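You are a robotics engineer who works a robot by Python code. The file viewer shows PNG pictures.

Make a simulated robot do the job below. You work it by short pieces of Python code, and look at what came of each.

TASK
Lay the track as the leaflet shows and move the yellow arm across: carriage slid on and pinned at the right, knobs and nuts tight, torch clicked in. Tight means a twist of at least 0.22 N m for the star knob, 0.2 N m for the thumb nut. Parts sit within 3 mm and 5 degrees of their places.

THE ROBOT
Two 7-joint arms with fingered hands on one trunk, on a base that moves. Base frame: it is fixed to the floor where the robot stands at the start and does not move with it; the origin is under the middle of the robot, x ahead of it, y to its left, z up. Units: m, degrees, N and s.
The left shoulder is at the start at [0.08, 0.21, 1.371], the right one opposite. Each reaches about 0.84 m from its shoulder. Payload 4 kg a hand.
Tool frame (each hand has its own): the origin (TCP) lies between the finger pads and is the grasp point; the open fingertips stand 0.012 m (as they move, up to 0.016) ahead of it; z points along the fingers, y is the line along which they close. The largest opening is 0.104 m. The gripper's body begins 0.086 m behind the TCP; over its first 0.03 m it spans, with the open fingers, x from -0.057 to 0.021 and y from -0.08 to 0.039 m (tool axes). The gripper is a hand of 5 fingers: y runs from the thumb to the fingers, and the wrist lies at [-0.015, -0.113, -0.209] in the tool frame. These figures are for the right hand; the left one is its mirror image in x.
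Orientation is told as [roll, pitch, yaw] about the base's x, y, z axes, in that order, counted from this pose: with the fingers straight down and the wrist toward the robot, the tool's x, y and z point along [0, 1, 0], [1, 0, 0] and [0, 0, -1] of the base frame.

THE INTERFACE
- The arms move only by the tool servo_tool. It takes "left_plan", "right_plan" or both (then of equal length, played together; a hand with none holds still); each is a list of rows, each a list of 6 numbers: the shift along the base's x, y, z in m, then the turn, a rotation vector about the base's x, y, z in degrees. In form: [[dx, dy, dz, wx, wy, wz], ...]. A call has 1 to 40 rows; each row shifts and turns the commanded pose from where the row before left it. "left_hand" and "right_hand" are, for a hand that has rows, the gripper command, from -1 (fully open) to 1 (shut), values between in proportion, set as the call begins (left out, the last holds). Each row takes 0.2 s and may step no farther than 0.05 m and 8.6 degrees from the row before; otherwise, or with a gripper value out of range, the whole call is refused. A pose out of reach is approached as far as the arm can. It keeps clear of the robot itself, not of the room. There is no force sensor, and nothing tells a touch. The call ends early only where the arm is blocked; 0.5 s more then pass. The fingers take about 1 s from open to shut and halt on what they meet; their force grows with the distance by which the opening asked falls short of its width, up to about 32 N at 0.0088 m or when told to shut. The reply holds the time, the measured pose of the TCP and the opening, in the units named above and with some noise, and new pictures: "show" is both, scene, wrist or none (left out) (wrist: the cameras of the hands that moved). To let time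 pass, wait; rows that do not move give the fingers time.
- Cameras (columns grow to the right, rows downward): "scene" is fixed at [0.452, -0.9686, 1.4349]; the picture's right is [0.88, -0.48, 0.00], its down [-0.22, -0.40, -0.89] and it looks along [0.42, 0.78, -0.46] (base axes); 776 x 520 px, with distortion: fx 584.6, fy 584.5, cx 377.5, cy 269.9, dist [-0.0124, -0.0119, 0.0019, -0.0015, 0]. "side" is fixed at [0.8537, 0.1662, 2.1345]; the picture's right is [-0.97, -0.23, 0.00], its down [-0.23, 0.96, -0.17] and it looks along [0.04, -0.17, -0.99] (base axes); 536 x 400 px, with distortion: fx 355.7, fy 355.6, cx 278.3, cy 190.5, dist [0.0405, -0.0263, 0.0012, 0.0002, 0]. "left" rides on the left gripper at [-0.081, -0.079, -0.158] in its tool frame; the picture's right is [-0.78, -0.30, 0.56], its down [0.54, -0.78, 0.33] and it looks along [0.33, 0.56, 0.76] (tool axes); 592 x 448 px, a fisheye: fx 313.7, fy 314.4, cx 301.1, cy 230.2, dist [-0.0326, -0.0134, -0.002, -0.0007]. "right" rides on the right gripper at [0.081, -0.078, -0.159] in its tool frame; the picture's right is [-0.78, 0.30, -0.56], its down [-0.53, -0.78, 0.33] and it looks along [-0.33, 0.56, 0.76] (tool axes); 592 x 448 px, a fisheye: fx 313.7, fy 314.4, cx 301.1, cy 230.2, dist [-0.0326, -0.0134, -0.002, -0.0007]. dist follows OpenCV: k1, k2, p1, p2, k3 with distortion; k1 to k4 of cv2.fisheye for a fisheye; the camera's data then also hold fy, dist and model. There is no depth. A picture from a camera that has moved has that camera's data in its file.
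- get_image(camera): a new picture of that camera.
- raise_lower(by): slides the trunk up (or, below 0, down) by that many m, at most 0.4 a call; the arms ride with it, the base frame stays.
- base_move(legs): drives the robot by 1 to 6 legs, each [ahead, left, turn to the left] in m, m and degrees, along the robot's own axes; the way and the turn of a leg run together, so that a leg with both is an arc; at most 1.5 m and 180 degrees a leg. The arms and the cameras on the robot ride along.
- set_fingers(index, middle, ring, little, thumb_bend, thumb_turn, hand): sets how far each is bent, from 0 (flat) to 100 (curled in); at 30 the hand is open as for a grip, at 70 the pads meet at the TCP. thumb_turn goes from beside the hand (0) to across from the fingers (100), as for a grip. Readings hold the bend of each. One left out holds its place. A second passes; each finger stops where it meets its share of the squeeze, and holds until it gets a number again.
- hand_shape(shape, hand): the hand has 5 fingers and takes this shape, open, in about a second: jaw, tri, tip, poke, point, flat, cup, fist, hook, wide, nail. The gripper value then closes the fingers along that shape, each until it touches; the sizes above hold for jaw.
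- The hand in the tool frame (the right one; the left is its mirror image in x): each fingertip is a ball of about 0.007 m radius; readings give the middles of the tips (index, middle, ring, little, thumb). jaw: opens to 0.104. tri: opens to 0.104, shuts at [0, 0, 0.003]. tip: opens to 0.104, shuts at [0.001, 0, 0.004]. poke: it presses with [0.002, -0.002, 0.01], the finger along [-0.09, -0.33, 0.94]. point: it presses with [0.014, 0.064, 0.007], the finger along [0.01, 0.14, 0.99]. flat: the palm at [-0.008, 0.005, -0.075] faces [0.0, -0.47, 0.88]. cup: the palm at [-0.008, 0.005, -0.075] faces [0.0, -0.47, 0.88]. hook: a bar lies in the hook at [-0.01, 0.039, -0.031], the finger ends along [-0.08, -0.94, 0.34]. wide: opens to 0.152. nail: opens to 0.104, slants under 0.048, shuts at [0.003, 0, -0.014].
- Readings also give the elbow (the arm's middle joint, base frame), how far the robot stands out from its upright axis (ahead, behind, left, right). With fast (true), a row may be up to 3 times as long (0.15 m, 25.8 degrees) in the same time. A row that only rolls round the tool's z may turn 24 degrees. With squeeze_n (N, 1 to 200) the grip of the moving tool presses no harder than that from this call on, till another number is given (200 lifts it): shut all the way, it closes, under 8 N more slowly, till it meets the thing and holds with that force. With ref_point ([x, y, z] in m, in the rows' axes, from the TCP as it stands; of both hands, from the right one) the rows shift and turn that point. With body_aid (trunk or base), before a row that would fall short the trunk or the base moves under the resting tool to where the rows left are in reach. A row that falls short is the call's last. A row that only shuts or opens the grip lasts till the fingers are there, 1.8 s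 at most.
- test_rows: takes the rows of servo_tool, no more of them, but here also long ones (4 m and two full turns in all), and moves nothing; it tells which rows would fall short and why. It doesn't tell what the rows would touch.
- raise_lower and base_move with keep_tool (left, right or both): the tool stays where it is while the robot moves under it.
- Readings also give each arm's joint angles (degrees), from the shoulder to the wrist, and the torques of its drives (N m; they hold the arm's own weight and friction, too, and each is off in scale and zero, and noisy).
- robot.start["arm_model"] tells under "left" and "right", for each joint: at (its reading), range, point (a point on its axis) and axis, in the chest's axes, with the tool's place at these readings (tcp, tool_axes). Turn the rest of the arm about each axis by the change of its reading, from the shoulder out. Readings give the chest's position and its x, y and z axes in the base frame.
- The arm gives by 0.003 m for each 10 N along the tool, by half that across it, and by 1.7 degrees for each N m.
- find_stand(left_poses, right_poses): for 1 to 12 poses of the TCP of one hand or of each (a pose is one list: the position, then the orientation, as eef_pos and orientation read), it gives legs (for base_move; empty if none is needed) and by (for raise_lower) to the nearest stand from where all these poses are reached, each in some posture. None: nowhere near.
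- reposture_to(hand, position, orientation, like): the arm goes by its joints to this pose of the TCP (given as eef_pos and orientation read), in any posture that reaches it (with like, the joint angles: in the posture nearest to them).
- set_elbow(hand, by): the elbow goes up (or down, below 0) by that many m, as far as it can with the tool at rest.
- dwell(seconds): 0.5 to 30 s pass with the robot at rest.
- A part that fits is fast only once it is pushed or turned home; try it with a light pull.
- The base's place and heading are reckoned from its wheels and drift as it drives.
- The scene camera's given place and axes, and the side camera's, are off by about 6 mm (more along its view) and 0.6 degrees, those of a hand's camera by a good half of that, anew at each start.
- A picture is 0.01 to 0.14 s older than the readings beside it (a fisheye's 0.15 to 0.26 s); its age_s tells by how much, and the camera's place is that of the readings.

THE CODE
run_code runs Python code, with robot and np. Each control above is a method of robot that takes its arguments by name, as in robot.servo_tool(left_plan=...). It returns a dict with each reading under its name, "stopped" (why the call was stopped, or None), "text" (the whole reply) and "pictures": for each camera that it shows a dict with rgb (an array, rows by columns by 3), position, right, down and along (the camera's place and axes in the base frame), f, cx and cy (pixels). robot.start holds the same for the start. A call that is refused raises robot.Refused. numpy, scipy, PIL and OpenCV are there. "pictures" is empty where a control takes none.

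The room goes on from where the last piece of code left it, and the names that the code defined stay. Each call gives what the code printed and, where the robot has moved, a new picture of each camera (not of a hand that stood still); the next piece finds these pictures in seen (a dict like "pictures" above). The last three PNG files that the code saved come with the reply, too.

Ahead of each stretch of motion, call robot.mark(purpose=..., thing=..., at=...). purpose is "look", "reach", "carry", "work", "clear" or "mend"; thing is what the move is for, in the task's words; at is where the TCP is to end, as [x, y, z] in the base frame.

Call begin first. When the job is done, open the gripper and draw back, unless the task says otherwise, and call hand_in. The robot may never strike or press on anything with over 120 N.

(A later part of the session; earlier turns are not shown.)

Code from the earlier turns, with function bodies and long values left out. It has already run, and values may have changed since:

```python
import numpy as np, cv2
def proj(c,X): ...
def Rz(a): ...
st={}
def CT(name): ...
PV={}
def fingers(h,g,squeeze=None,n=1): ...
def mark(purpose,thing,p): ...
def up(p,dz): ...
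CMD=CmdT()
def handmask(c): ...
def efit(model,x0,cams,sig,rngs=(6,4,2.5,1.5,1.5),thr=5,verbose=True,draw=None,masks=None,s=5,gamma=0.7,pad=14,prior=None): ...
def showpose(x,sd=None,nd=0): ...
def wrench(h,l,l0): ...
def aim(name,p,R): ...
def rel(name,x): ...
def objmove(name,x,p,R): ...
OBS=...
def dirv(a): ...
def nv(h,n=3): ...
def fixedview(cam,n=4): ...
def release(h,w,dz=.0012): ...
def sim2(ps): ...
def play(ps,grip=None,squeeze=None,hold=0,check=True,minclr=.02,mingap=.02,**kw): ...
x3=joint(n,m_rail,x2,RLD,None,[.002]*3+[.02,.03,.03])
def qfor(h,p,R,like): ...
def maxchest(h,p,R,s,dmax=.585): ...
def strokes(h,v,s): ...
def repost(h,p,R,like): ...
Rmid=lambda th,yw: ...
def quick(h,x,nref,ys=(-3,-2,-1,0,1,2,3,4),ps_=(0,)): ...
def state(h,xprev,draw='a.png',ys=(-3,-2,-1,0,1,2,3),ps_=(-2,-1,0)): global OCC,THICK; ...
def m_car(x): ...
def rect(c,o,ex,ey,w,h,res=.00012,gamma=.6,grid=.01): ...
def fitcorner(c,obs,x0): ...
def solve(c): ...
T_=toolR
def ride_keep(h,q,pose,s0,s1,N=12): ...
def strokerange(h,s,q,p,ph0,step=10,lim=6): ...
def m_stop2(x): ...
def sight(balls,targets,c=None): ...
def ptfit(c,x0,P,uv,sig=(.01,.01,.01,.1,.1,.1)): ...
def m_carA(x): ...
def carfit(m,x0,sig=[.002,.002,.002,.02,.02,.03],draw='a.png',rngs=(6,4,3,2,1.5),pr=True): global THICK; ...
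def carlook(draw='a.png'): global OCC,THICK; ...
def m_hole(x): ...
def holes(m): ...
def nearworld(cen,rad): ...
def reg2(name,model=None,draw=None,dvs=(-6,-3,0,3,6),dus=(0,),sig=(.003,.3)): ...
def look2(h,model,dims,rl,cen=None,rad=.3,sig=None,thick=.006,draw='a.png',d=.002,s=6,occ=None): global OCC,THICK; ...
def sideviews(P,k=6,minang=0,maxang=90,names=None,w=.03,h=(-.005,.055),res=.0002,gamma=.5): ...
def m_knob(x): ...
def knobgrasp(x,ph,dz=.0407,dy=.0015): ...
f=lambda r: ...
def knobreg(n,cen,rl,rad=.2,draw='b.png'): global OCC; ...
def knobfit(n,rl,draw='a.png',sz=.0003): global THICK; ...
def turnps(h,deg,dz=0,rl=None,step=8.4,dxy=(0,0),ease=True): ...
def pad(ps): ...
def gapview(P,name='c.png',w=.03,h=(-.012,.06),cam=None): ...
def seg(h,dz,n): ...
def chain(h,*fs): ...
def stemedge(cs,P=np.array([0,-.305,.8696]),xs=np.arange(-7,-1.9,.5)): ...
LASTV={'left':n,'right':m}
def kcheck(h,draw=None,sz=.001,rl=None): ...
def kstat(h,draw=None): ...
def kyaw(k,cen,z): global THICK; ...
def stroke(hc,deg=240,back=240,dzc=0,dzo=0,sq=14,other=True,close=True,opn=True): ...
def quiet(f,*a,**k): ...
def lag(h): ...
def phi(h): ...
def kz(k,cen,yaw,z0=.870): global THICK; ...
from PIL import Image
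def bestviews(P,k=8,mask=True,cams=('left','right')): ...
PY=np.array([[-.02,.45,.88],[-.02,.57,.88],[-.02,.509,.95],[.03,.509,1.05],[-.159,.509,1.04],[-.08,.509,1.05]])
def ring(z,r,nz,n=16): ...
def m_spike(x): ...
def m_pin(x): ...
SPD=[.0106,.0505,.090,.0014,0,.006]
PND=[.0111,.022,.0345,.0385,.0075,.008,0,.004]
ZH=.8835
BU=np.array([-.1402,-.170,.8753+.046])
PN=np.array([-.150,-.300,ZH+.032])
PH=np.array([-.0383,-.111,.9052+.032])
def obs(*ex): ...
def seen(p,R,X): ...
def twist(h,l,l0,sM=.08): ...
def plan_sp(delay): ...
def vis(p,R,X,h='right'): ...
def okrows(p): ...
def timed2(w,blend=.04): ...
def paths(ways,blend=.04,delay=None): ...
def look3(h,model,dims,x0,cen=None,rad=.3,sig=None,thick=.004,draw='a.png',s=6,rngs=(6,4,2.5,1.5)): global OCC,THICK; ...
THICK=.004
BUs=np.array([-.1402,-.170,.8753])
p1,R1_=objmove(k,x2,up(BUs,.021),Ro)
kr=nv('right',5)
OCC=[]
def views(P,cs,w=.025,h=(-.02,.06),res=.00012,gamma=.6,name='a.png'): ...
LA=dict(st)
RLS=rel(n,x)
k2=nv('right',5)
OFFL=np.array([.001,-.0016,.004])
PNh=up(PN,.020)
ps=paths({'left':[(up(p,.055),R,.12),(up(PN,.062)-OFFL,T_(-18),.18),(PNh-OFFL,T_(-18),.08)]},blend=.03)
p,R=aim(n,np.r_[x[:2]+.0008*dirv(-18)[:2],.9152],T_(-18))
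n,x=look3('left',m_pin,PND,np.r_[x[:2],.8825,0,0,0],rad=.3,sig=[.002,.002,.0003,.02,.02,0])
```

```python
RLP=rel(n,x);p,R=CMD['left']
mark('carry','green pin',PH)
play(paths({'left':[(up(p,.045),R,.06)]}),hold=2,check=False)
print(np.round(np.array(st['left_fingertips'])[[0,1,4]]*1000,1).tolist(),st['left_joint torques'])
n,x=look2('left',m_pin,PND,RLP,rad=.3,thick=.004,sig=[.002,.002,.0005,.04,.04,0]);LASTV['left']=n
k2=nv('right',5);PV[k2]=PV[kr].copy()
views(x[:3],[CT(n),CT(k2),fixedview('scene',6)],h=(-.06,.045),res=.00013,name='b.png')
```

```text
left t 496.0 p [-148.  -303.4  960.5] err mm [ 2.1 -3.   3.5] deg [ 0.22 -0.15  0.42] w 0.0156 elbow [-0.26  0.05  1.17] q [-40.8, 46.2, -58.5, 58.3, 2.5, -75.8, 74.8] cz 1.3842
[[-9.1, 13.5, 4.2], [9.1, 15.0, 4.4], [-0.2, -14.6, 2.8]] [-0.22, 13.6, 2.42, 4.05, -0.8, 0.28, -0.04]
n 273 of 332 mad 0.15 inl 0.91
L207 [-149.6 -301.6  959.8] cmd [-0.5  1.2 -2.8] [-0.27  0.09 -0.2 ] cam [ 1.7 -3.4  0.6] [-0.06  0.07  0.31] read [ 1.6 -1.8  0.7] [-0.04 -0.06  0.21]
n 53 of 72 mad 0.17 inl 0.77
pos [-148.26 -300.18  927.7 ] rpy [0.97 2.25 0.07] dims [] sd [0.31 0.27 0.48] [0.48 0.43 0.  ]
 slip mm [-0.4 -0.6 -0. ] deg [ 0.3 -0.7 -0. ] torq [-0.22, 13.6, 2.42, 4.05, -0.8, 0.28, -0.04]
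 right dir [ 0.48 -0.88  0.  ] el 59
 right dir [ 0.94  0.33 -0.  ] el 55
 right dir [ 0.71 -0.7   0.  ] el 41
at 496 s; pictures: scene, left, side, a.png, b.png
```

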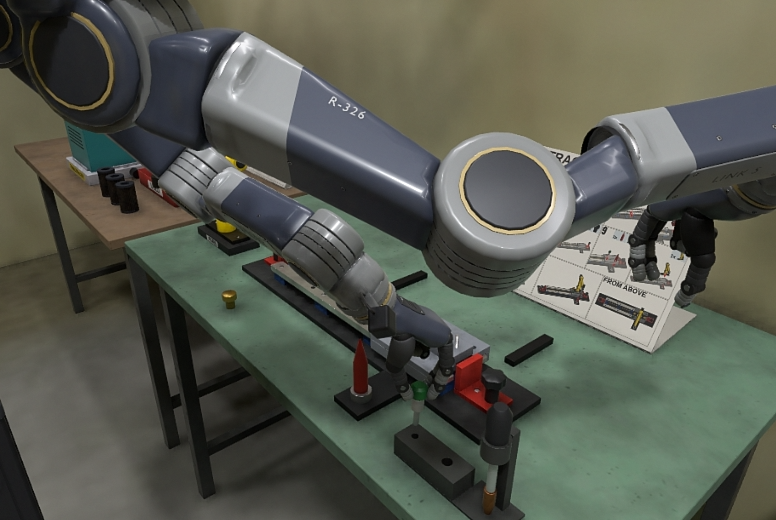

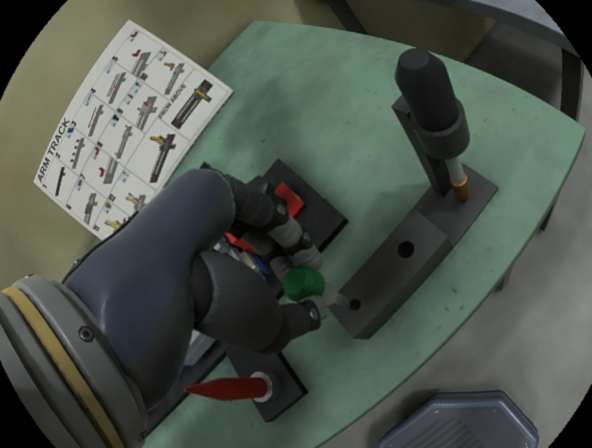

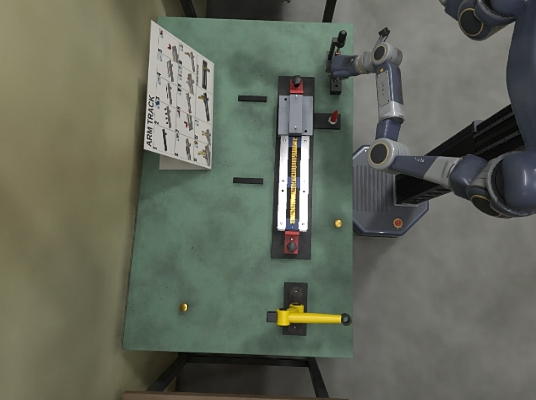

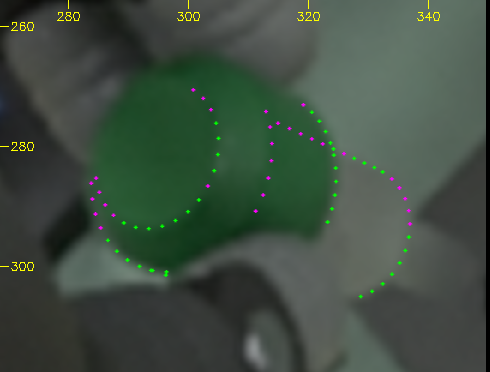

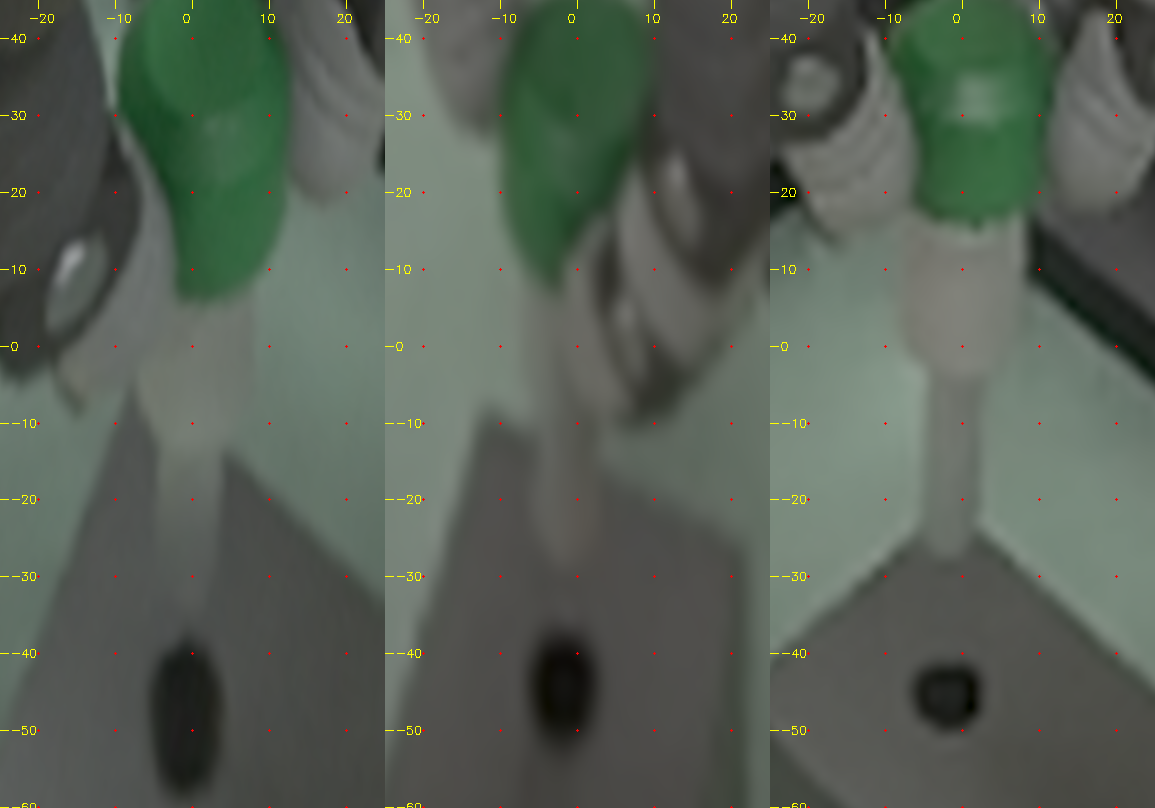

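```python
PND[6]=.0245
def fit3(model,x,dims,cs,sig,draw='a.png',s=7,rngs=(3,2,1.5),thick=.003,masks=None,**kw):
    global OCC,THICK
    THICK=thick;OCC=[]
    x2,sd=efit(model,np.r_[x[:6],dims],cs,list(sig)+[0]*(6+len(dims)-len(sig)),rngs=rngs,thr=2.5,masks=masks,draw=draw,s=s,**kw);showpose(x2[:6],sd);return x2
x3=fit3(m_pin,np.r_[x[:3],np.radians([2.2,1.9,0])],PND,[CT(n),CT(k2),fixedview('scene',6)],[.001,.001,.0005,.03,.03,0],masks=[handmask(CT(n)),None,None])
RLP=rel(n,x3)
HOLE=np.array([-.0383,-.1110,.9052])
p1,R1_=objmove(n,x3,up(HOLE,.032),Rz(np.radians(-37)))
p,R=CMD['left']
ps=paths({'left':[(np.array([-.125,-.275,.995]),T_(-22),.15),(up(p1,.03),R1_,.2),(p1,R1_,.07)]},blend=.03)
sim2(ps);print(np.round([q[0] for q in ps['left']],3))
```

```text
Traceback (most recent call last):
  File "code291", line 6, in <module>
    x3=fit3(m_pin,np.r_[x[:3],np.radians([2.2,1.9,0])],PND,[CT(n),CT(k2),fixedview('scene',6)],[.001,.001,.0005,.03,.03,0],masks=[handmask(CT(n)),None,None])
  File "code291", line 5, in fit3
    x2,sd=efit(model,np.r_[x[:6],dims],cs,list(sig)+[0]*(6+len(dims)-len(sig)),rngs=rngs,thr=2.5,masks=masks,draw=draw,s=s,**kw);showpose(x2[:6],sd);return x2
          ~~~~^^^^^^^^^^^^^^^^^^^^^^^^^^^^^^^^^^^^^^^^^^^^^^^^^^^^^^^^^^^^^^^^^^^^^^^^^^^^^^^^^^^^^^^^^^^^^^^^^^^^^^^^^^^^^^^^^^
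AttributeError: 'NoneType' object has no attribute 'shape'
at 496 s; pictures: none, as the robot has not moved
```

```python
def nomask(c): return np.zeros(np.asarray(c['rgb']).shape[:2],bool)
cs3=[CT(n),CT(k2),fixedview('scene',6)]
x3=fit3(m_pin,np.r_[x[:3],np.radians([2.2,1.9,0])],PND,cs3,[.001,.001,.0005,.03,.03,0],masks=[handmask(CT(n)),nomask(cs3[1]),nomask(cs3[2])])
RLP=rel(n,x3)
HOLE=np.array([-.0383,-.1110,.9052])
p1,R1_=objmove(n,x3,up(HOLE,.032),Rz(np.radians(-37)))
p,R=CMD['left']
ps=paths({'left':[(np.array([-.125,-.275,.995]),T_(-22),.15),(up(p1,.03),R1_,.2),(p1,R1_,.07)]},blend=.03)
sim2(ps);print(np.round([q[0] for q in ps['left']],3))
```

```text
n 353 of 391 mad 0.49 inl 0.57
pos [-148.74 -300.38  928.5 ] rpy [0.65 3.14 0.  ] dims [] sd [0.14 0.12 0.2 ] [0.24 0.28 0.  ]
 sim: min clr 0.088 at row 3 elbow [-0.25  0.16  1.14] | min margin 38 at 1 [-32.  45. -60.  68.   4. -77.  66.] | max err 0.0001 | end [ 19.  34. -72.  82.  35. -54.  -5.] [-0.28  0.24  1.13]
 rows 9 arm gap 0.113 at 1 (np.int64(5), np.int64(1)) end 0.27
[[-0.15  -0.3    0.957]
 [-0.143 -0.293  0.968]
 [-0.129 -0.277  0.987]
 [-0.111 -0.247  0.995]
 [-0.093 -0.212  0.995]
 [-0.075 -0.176  0.995]
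 [-0.058 -0.141  0.995]
 [-0.043 -0.113  0.992]
 [-0.041 -0.109  0.976]
 [-0.041 -0.109  0.966]]
at 496 s; pictures: a.png
```

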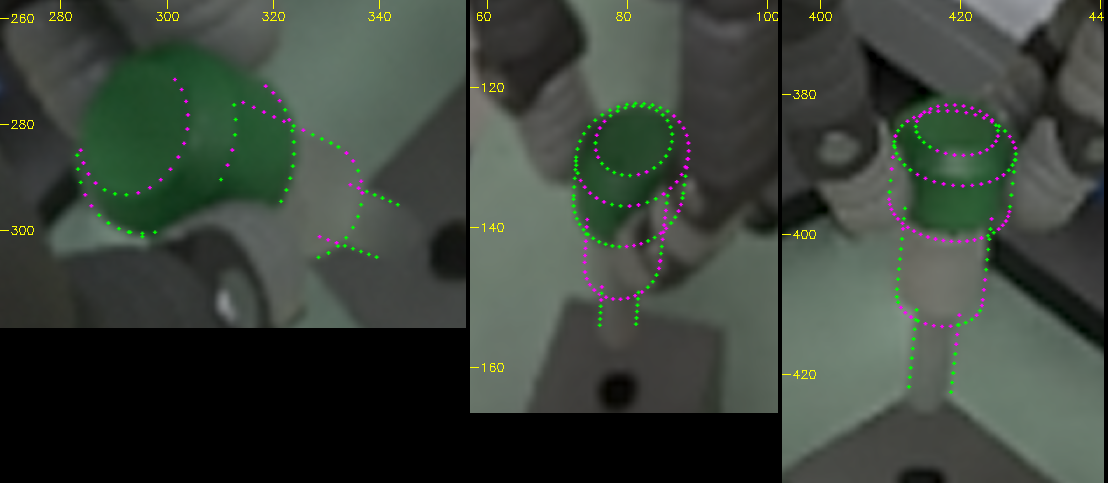

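```python
play(ps,hold=2,check=False)
PN0=list(PND);PN0[6]=0
n,x=look2('left',m_pin,PND,RLP,rad=.2,thick=.003,sig=[.001,.001,.0005,.02,.02,0]);LASTV['left']=n
k2=nv('right',6);PV[k2]=PV[kr].copy()
views(HOLE,[CT(n),CT(k2),fixedview('scene',6)],w=.02,h=(-.015,.08),res=.0001,name='a.png',gamma=.8)
```

```text
left t 498.4 p [ -39.9 -110.   970.6] err mm [ 1.5 -1.1  5. ] deg [-0.19  0.12  0.7 ] w 0.0156 elbow [-0.28  0.24  1.13] q [18.7, 34.6, -71.8, 83.3, 34.4, -54.5, -2.7] cz 1.3834
n 714 of 791 mad 0.25 inl 0.85
L209 [ -40.1 -108.9  969.2] cmd [-1.3 -0.  -3.6] [ 0.02  0.03 -0.46] cam [ 1.5 -1.6  0.6] [-0.16  0.1   0.39] read [ 0.2 -1.1  1.4] [-0.17  0.15  0.24]
n 72 of 87 mad 0.24 inl 0.81
pos [ -37.65 -110.07  937.9 ] rpy [ -0.39  -0.82 -36.76] dims [] sd [0.37 0.15 0.45] [0.29 0.46 0.  ]
 slip mm [-0.2  0.2  0.1] deg [-0.9  0.1  0. ] torq [-0.24, 8.33, 2.94, 5.0, -0.03, 0.94, -0.04]
 right dir [-0.21 -0.98  0.  ] el 61
 right dir [ 1.   -0.06  0.  ] el 42
 right dir [ 0.76 -0.65  0.  ] el 33
at 498 s; pictures: scene, left, side, b.png, a.png
```

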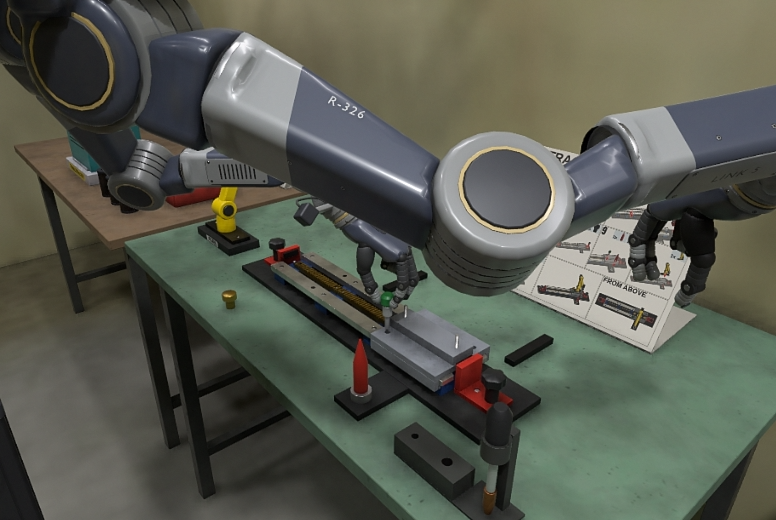

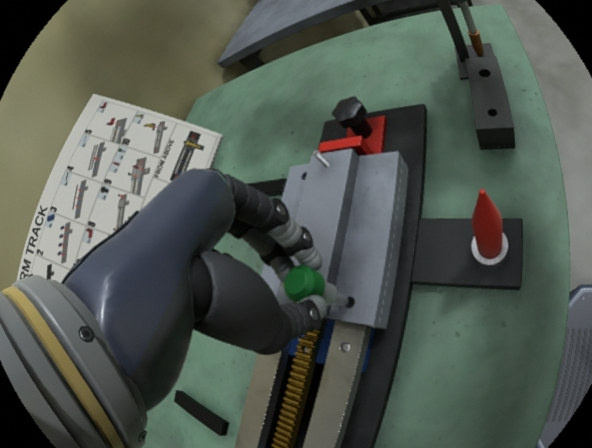

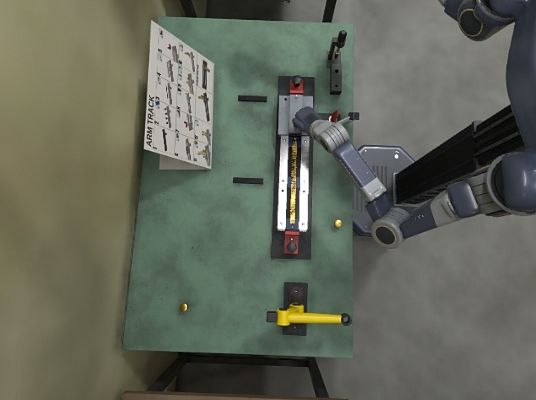

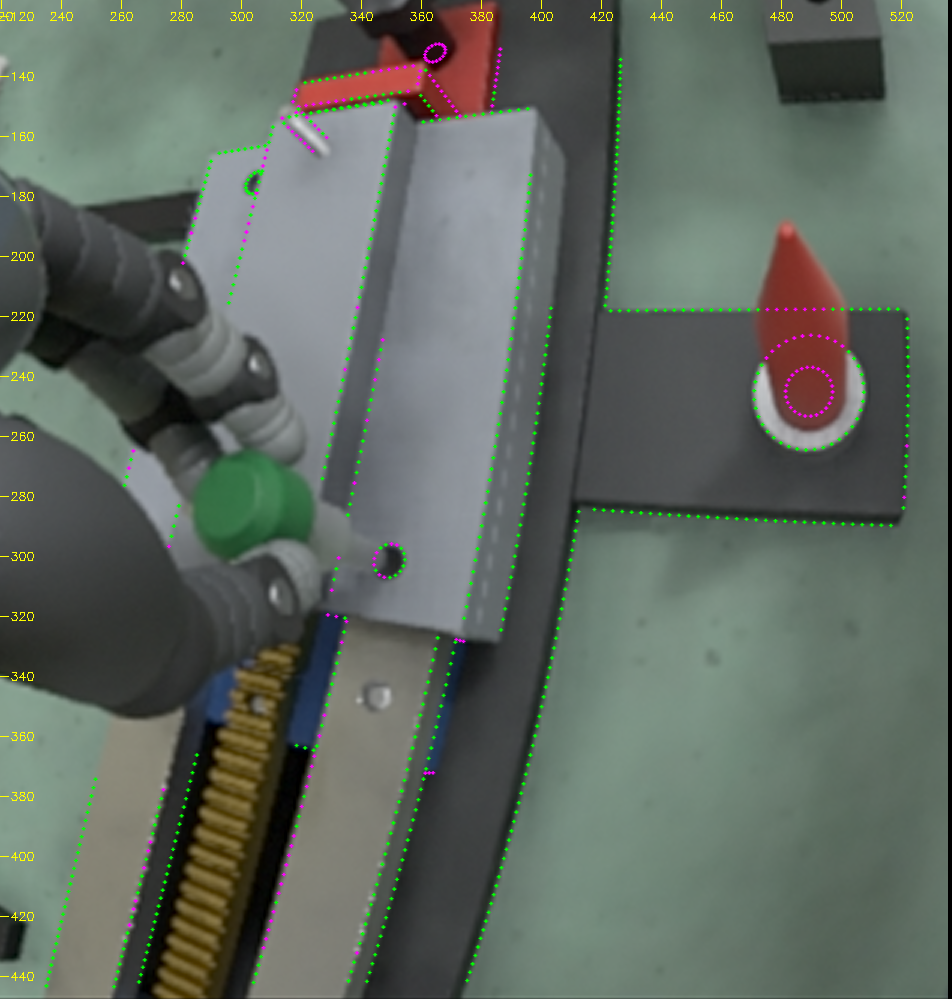

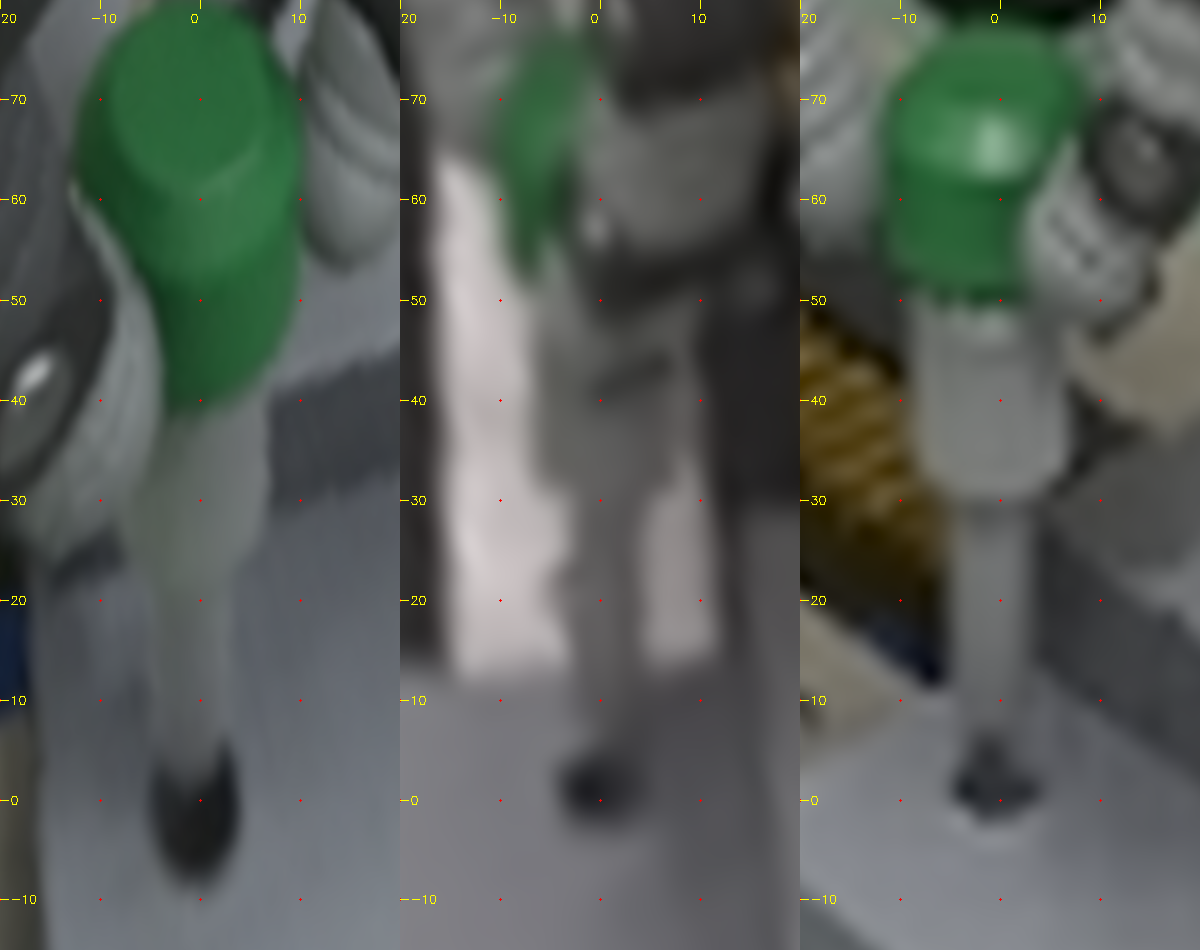

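```python
RLP=rel(n,x);p,R=CMD['left'];d=np.array([-.0004,-.0004,0]);LA=dict(st)
play(paths({'left':[(p+d+[0,0,-.004],R,.02),(p+d+[0,0,-.014],R,.02)]},blend=.002),hold=2,check=False)
print('F',wrench('left',st,LA)[0].round(1),np.round(np.array(st['left_fingertips'])[[0,1,4]]*1000,1).tolist())
n,x=look2('left',m_pin,PN0,RLP,rad=.2,thick=.003,sig=[.001,.001,.001,.02,.02,0]);LASTV['left']=n
k2=nv('right',6);PV[k2]=PV[kr].copy()
views(HOLE,[CT(n),CT(k2),fixedview('scene',6)],w=.02,h=(-.015,.07),res=.0001,name='b.png',gamma=.8)
```

```text
left t 499.7 p [ -39.5 -112.6  956.1] err mm [ 2.2 -3.3  4.5] deg [-0.19  0.12  0.7 ] w 0.0157 elbow [-0.28  0.24  1.13] q [18.2, 33.7, -72.0, 81.2, 34.0, -52.3, -3.4] cz 1.3834
F [ 0.6 -2.8 -0.9] [[-8.1, 13.8, 4.0], [8.9, 13.8, 2.4], [-0.2, -14.6, 2.8]]
n 712 of 793 mad 0.23 inl 0.83
L211 [ -40.4 -110.3  955.1] cmd [-1.4  1.  -3.5] [-0.07 -0.01 -0.48] cam [ 1.7 -3.3  0.3] [-0.11  0.15  0.33] read [ 0.9 -2.3  1. ] [-0.26  0.11  0.21]
n 63 of 71 mad 0.42 inl 0.7
pos [ -37.66 -111.35  923.5 ] rpy [  0.14  -0.68 -36.74] dims [] sd [0.49 0.2  0.8 ] [0.36 0.44 0.  ]
 slip mm [0.3 0.1 0.3] deg [0.2 0.4 0. ] torq [0.62, 9.11, 3.24, 5.18, 0.03, 1.0, -0.04]
 right dir [-0.2  -0.98  0.  ] el 59
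 right dir [ 1.   -0.06  0.  ] el 42
 right dir [ 0.76 -0.65  0.  ] el 33
at 500 s; pictures: scene, left, side, a.png, b.png
```

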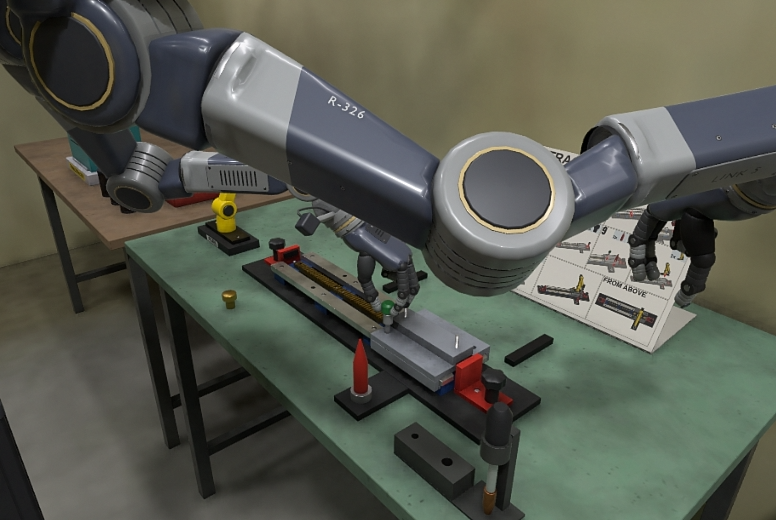

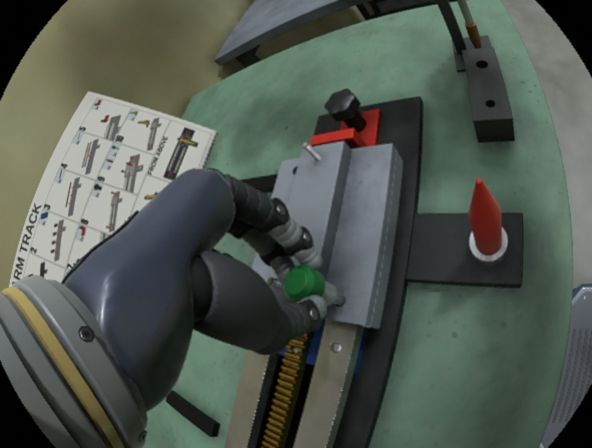

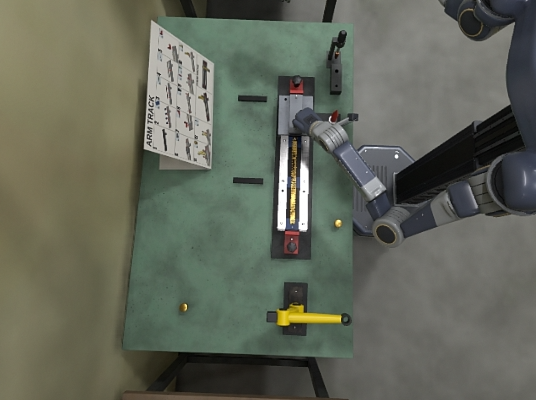

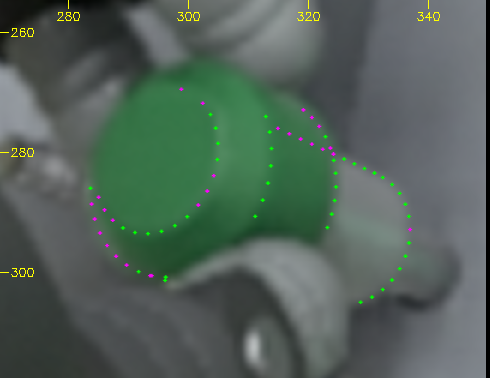

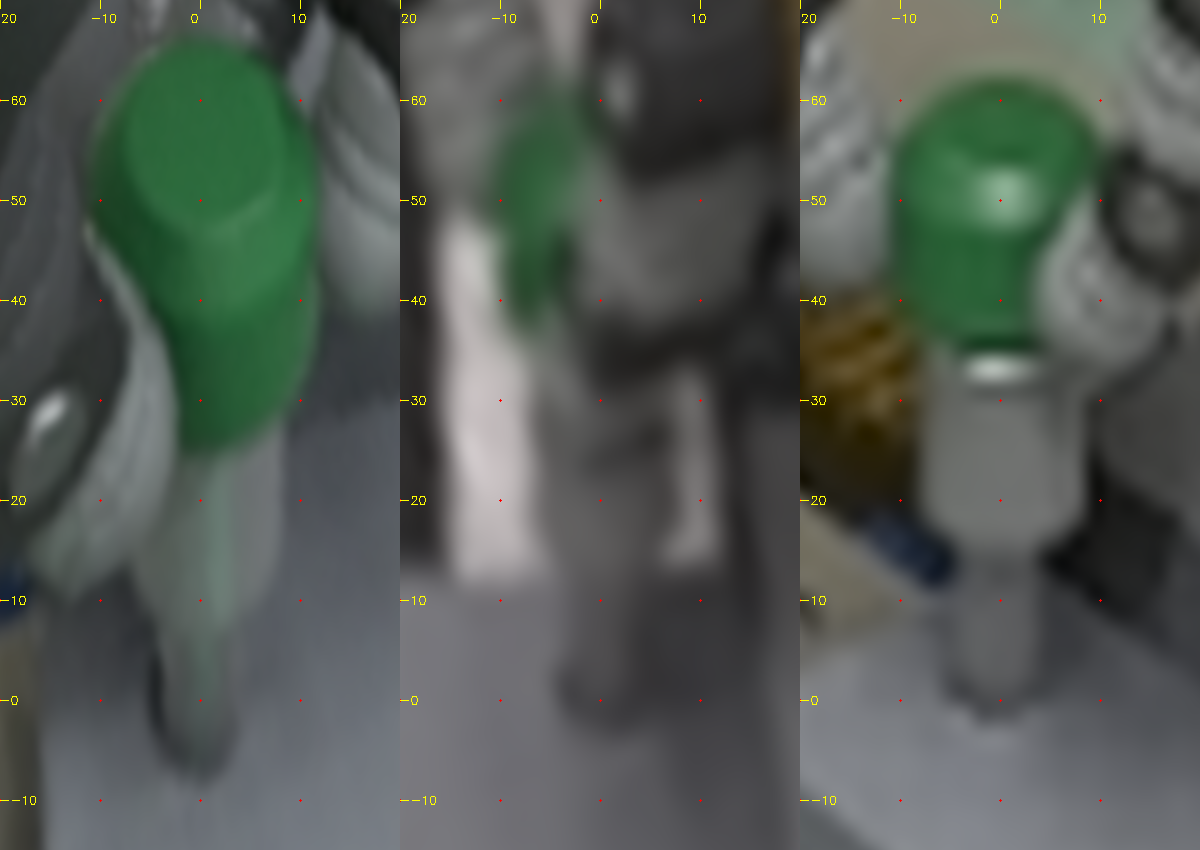

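```python
mark('work','green pin',PH)
RLP=rel(n,x);p,R=CMD['left'];d=np.array([-.0003,.0005,0]);LA=dict(st)
play(paths({'left':[(p+d+[0,0,-.002],R,.012),(p+d+[0,0,-.011],R,.014)]},blend=.001),hold=2,check=False)
print('F',wrench('left',st,LA)[0].round(1),np.round(np.array(st['left_fingertips'])[[0,1,4]]*1000,1).tolist())
n,x=look2('left',m_pin,PN0,RLP,rad=.2,thick=.003,sig=[.001,.001,.001,.02,.02,0]);LASTV['left']=n
k2=nv('right',6);PV[k2]=PV[kr].copy()
views(HOLE,[CT(n),CT(k2),fixedview('scene',6)],w=.02,h=(-.015,.06),res=.0001,name='b.png',gamma=.8)
```

```text
left t 501.2 p [ -39.3 -112.8  943.4] err mm [ 2.8 -4.   2.8] deg [-0.19  0.12  0.7 ] w 0.016 elbow [-0.28  0.24  1.13] q [18.2, 32.8, -72.3, 79.7, 33.7, -50.6, -4.3] cz 1.3834
F [ 3.1 -0.8  0.6] [[-8.1, 13.8, 4.0], [8.9, 13.8, 2.4], [-0.2, -14.6, 2.8]]
n 706 of 798 mad 0.23 inl 0.87
L213 [ -40.7 -109.9  944.1] cmd [-1.4  1.1 -3.4] [-0.03  0.01 -0.53] cam [ 1.9 -1.6  1. ] [-0.15  0.06  0.22] read [ 1.4 -3.  -0.7] [-0.21  0.13  0.17]
n 60 of 68 mad 0.15 inl 0.78
pos [ -37.57 -110.53  912.93] rpy [  0.16  -1.7  -36.7 ] dims [] sd [0.45 0.19 0.74] [0.35 0.37 0.  ]
 slip mm [ 0.5 -0.1 -0.5] deg [-0.9  0.3  0. ] torq [0.27, 7.76, 2.92, 5.39, 0.01, 1.03, -0.02]
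 right dir [-0.2  -0.98  0.  ] el 58
 right dir [ 1.   -0.06  0.  ] el 42
 right dir [ 0.76 -0.65  0.  ] el 33
at 501 s; pictures: scene, left, side, a.png, b.png
```

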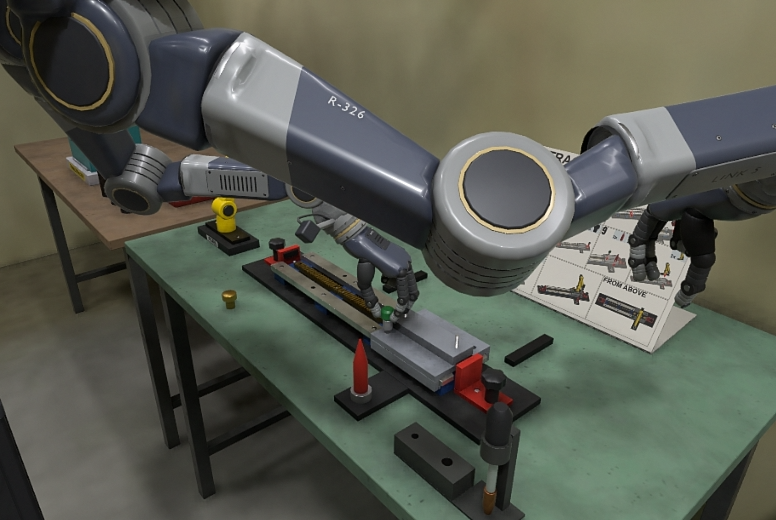

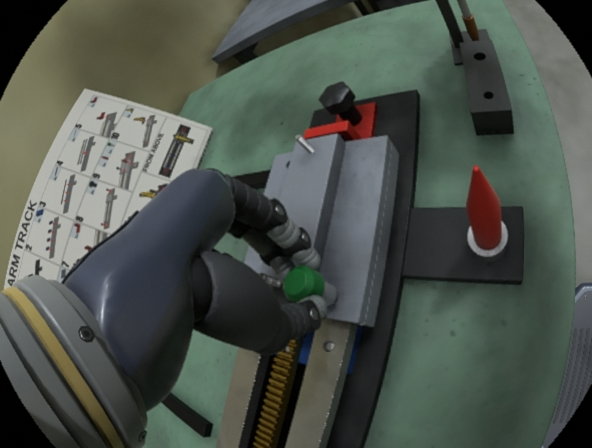

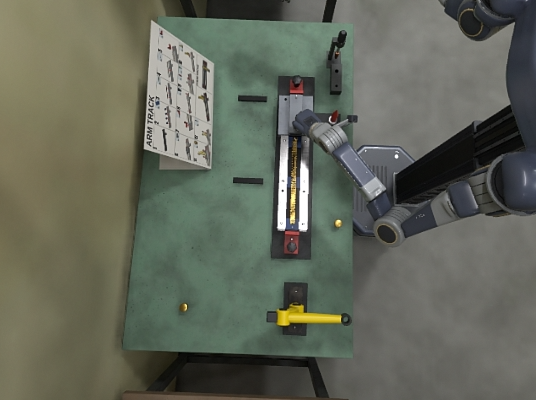

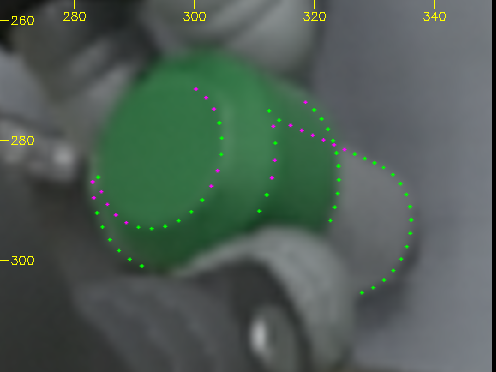

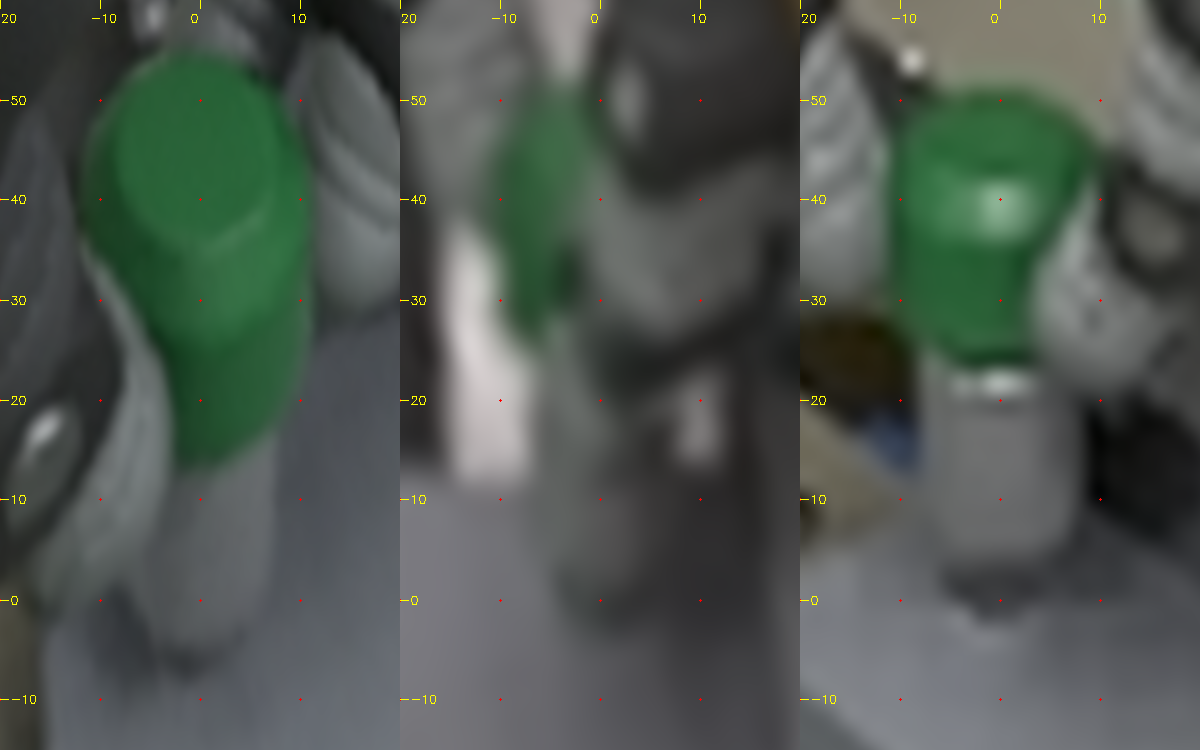

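```python
RLP=rel(n,x);p,R=CMD['left'];LA=dict(st)
play(paths({'left':[(up(p,-.0105),R,.014)]},blend=.001),hold=2,check=False)
print('F',wrench('left',st,LA)[0].round(1),np.round(np.array(st['left_fingertips'])[[0,1,4]]*1000,1).tolist())
n,x=look2('left',m_pin,PN0,RLP,rad=.2,thick=.003,sig=[.001,.001,.001,.02,.02,0]);LASTV['left']=n
k2=nv('right',6);PV[k2]=PV[kr].copy()
views(HOLE,[CT(n),CT(k2),fixedview('scene',6)],w=.02,h=(-.015,.05),res=.0001,name='b.png',gamma=.8)
```

```text
left t 502.5 p [ -39.4 -112.9  936.1] err mm [ 2.7 -4.1  6. ] deg [-0.35  0.    0.6 ] w 0.0161 elbow [-0.28  0.24  1.13] q [18.1, 32.3, -72.3, 78.3, 33.8, -49.0, -5.1] cz 1.3842
F [-4.1  0.9  4.3] [[-8.1, 13.8, 4.0], [8.9, 13.8, 2.4], [-0.2, -14.6, 2.8]]
n 682 of 785 mad 0.21 inl 0.88
L215 [ -40.7 -110.2  936. ] cmd [-1.3  1.4 -5.9] [ 0.14  0.11 -0.5 ] cam [ 1.6 -3.3  0.4] [-0.19  0.18  0.21] read [ 1.3 -2.7  0.1] [-0.21  0.12  0.1 ]
n 62 of 70 mad 0.21 inl 0.76
pos [ -37.98 -110.95  904.89] rpy [ -0.21  -1.12 -36.72] dims [] sd [0.48 0.22 0.78] [0.38 0.4  0.  ]
 slip mm [-0.3 -0.2  0. ] deg [ 0.6 -0.5 -0. ] torq [0.6, 7.66, 2.42, 3.34, -0.13, 0.4, -0.17]
 right dir [-0.2  -0.98  0.  ] el 57
 right dir [ 1.   -0.07  0.  ] el 42
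 right dir [ 0.76 -0.65  0.  ] el 33
at 503 s; pictures: scene, left, side, a.png, b.png
```

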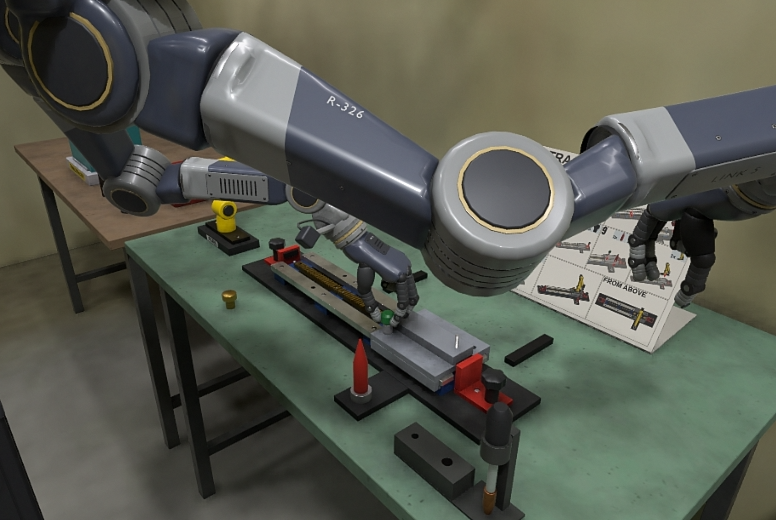

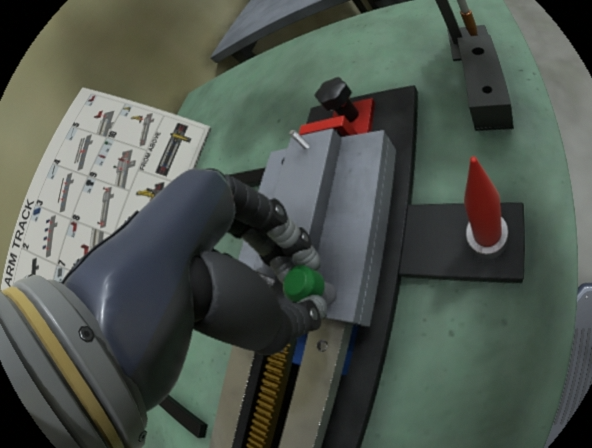

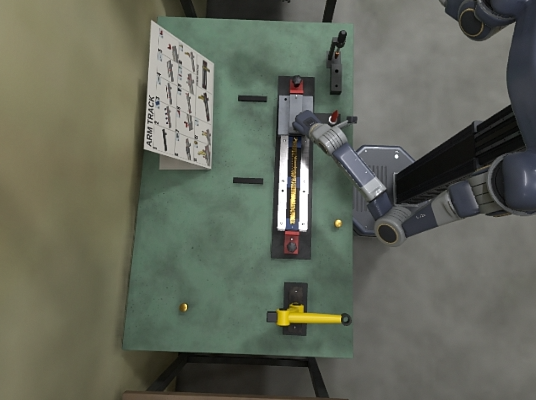

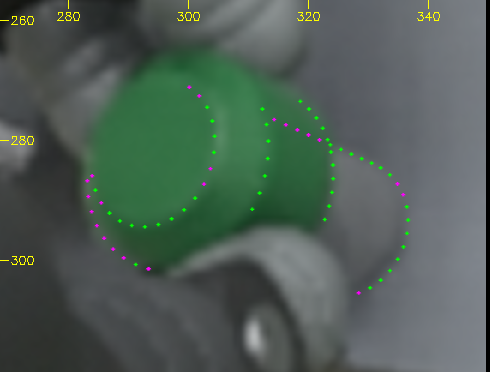

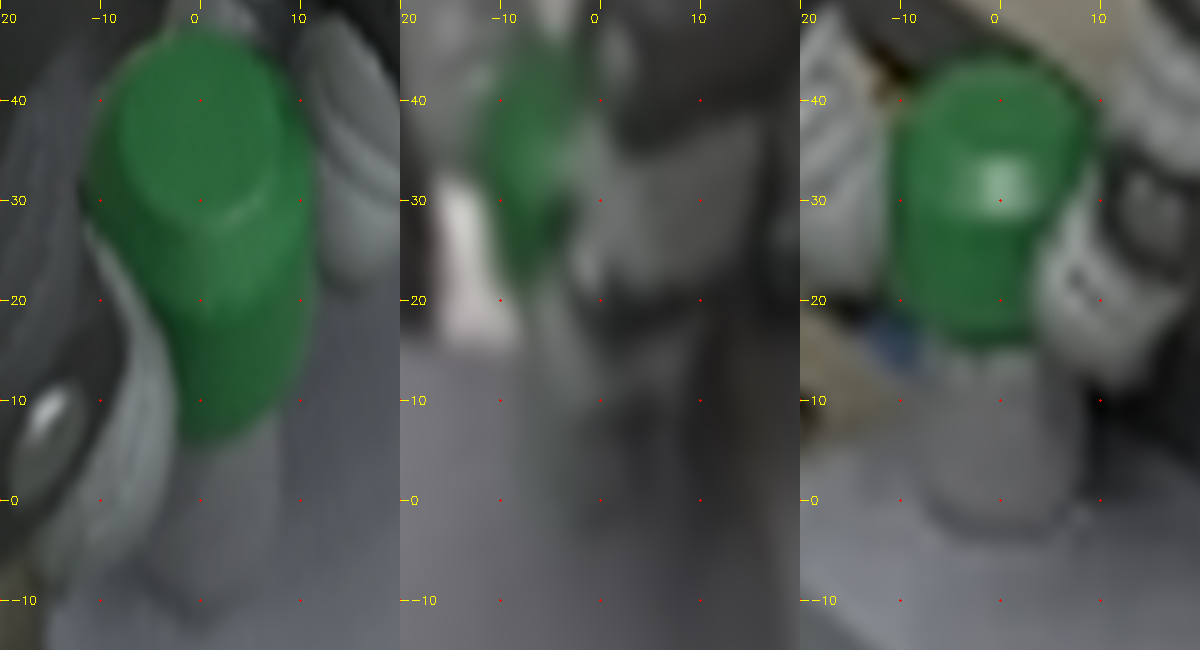

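```python
cS=fixedview('scene',6);cT=fixedview('side',6)
im=rect(cT,np.array([-.0187,.509,1.035]),np.array([1.,0,0]),np.array([0,1.,0]),(-.18,.11),(-.1,.1),res=.00025,gamma=.8)
Image.fromarray(im).save('a.png')
c=CT('L187');print(c['position'],PV.get('L187'),PV.get('L172'))
im=rect(c,np.array([-.0187,.509,.8505]),np.array([1.,0,0]),np.array([0,0,1.]),(-.18,.11),(-.04,.23),res=.00025,gamma=.7)
Image.fromarray(im).save('b.png')
for o in bestviews(PY[:3],12,mask=False): print(o)
```

```text
[0.0604 0.2122 1.0657] [ 0.0035  0.0023 -0.0014 -0.0097  0.0125 -0.0058] [ 0.0027  0.0048 -0.001  -0.0106  0.0073 -0.0038]
(np.float64(0.277), 'R51', np.float64(0.67), 'az', 57, 'el', 24)
(np.float64(0.293), 'R50', np.float64(1.0), 'az', 57, 'el', 30)
(np.float64(0.294), 'L185', np.float64(0.0), 'az', 124, 'el', 34)
(np.float64(0.296), 'L171', np.float64(0.0), 'az', 123, 'el', 34)
(np.float64(0.3), 'L160', np.float64(0.0), 'az', 123, 'el', 35)
(np.float64(0.307), 'L125', np.float64(0.67), 'az', 77, 'el', 36)
(np.float64(0.311), 'L127', np.float64(0.67), 'az', 77, 'el', 35)
(np.float64(0.322), 'L128', np.float64(0.67), 'az', 78, 'el', 34)
(np.float64(0.322), 'L154', np.float64(0.0), 'az', 118, 'el', 31)
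(np.float64(0.323), 'L152', np.float64(0.0), 'az', 118, 'el', 32)
(np.float64(0.326), 'L150', np.float64(0.0), 'az', 118, 'el', 32)
(np.float64(0.327), 'L174', np.float64(0.33), 'az', 75, 'el', 30)
at 503 s; pictures: a.png, b.png
```

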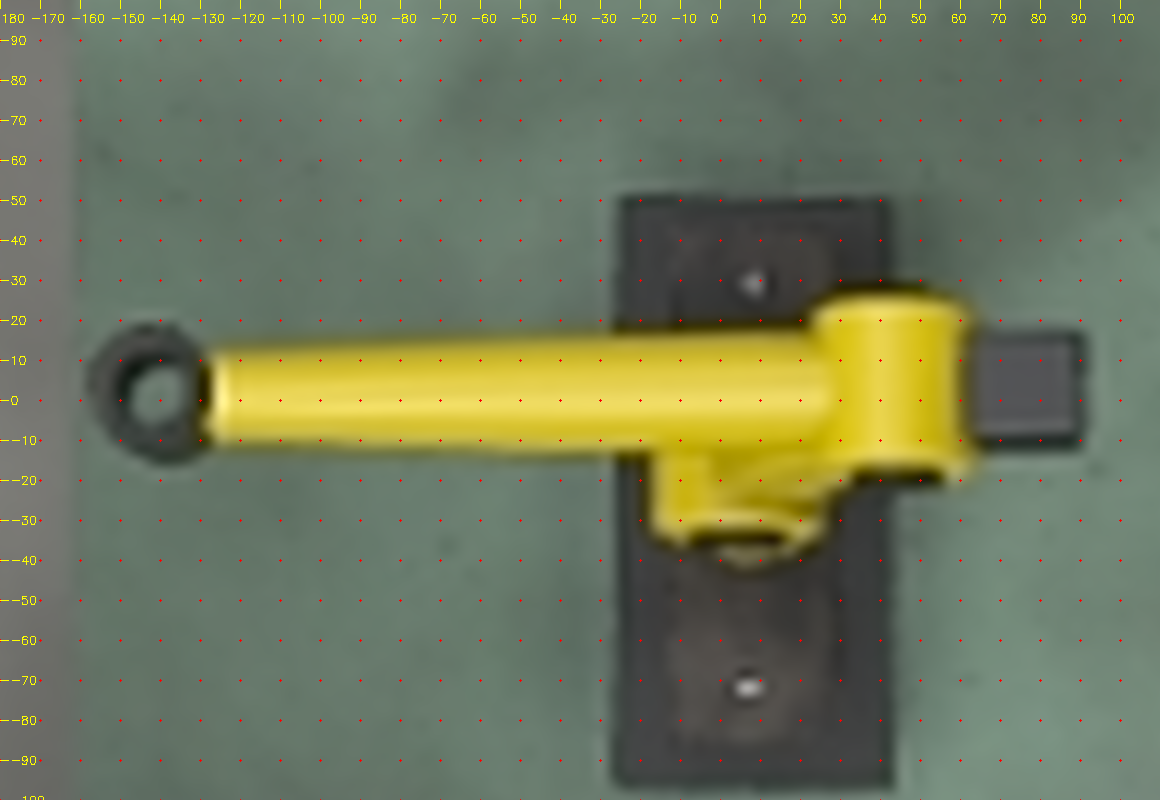

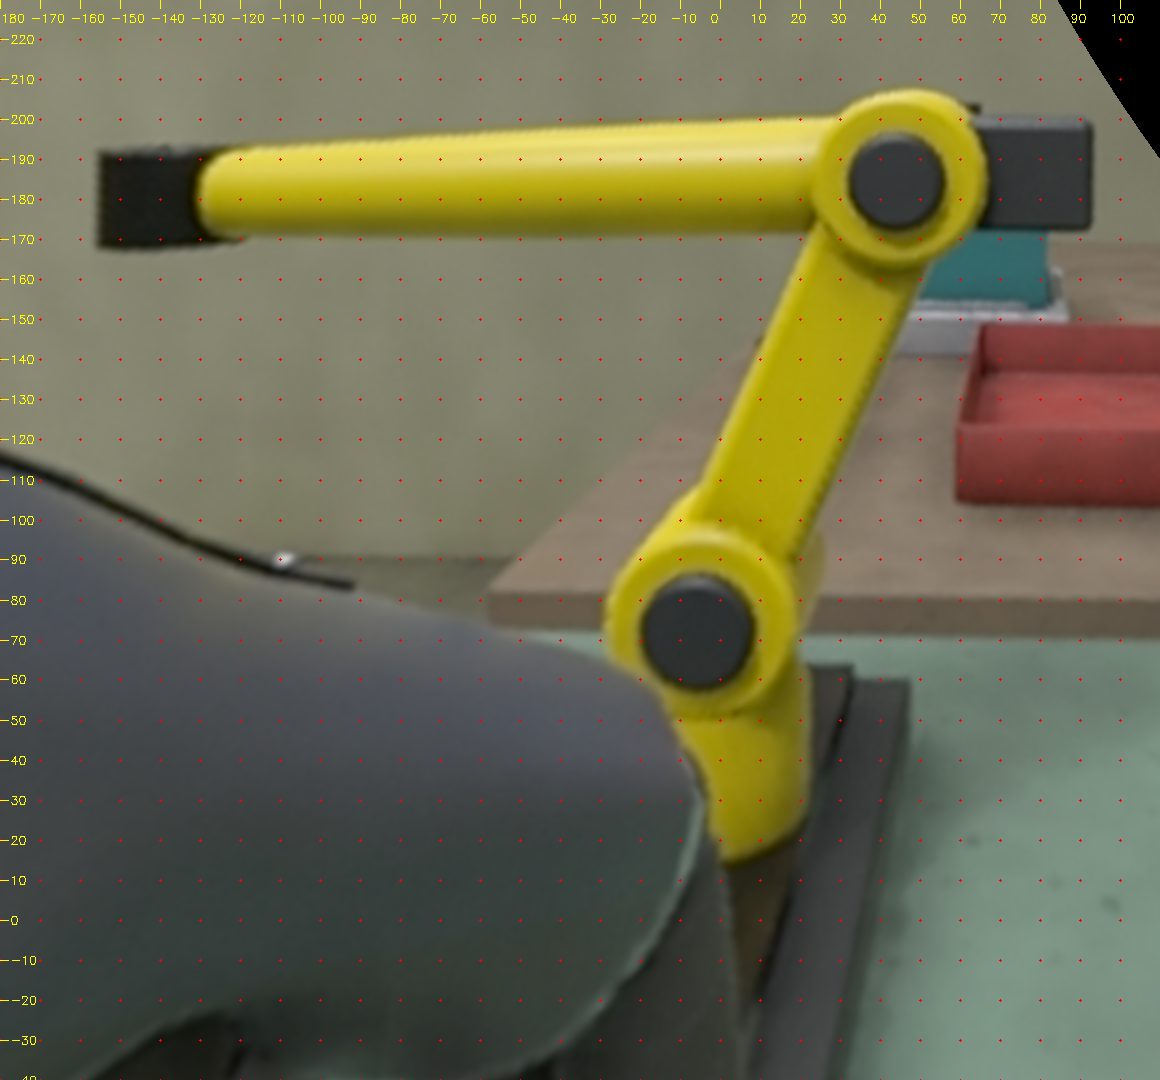

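```python
ims=[]
for nm in ('L185','L154','L174','L125'):
    c=CT(nm);ims.append(rect(c,np.array([-.0187,.509,.8785]),np.array([1.,0,0]),np.array([0,1.,0]),(-.05,.05),(-.1,.1),res=.00025,gamma=.5))
Image.fromarray(np.hstack(ims)).save('a.png')
c=CT('L185');uv=proj(c,np.array([[-.0187,.509,.88]]))[0];print(uv)
im=np.array(c['rgb'])[max(0,int(uv[1])-90):int(uv[1])+90,max(0,int(uv[0])-110):int(uv[0])+110]
Image.fromarray((255*(im/255.)**.55).astype(np.uint8)).resize((im.shape[1]*5,im.shape[0]*5),Image.LANCZOS).save('b.png')
```

```text
[383.5233  70.0549]
at 503 s; pictures: a.png, b.png
```

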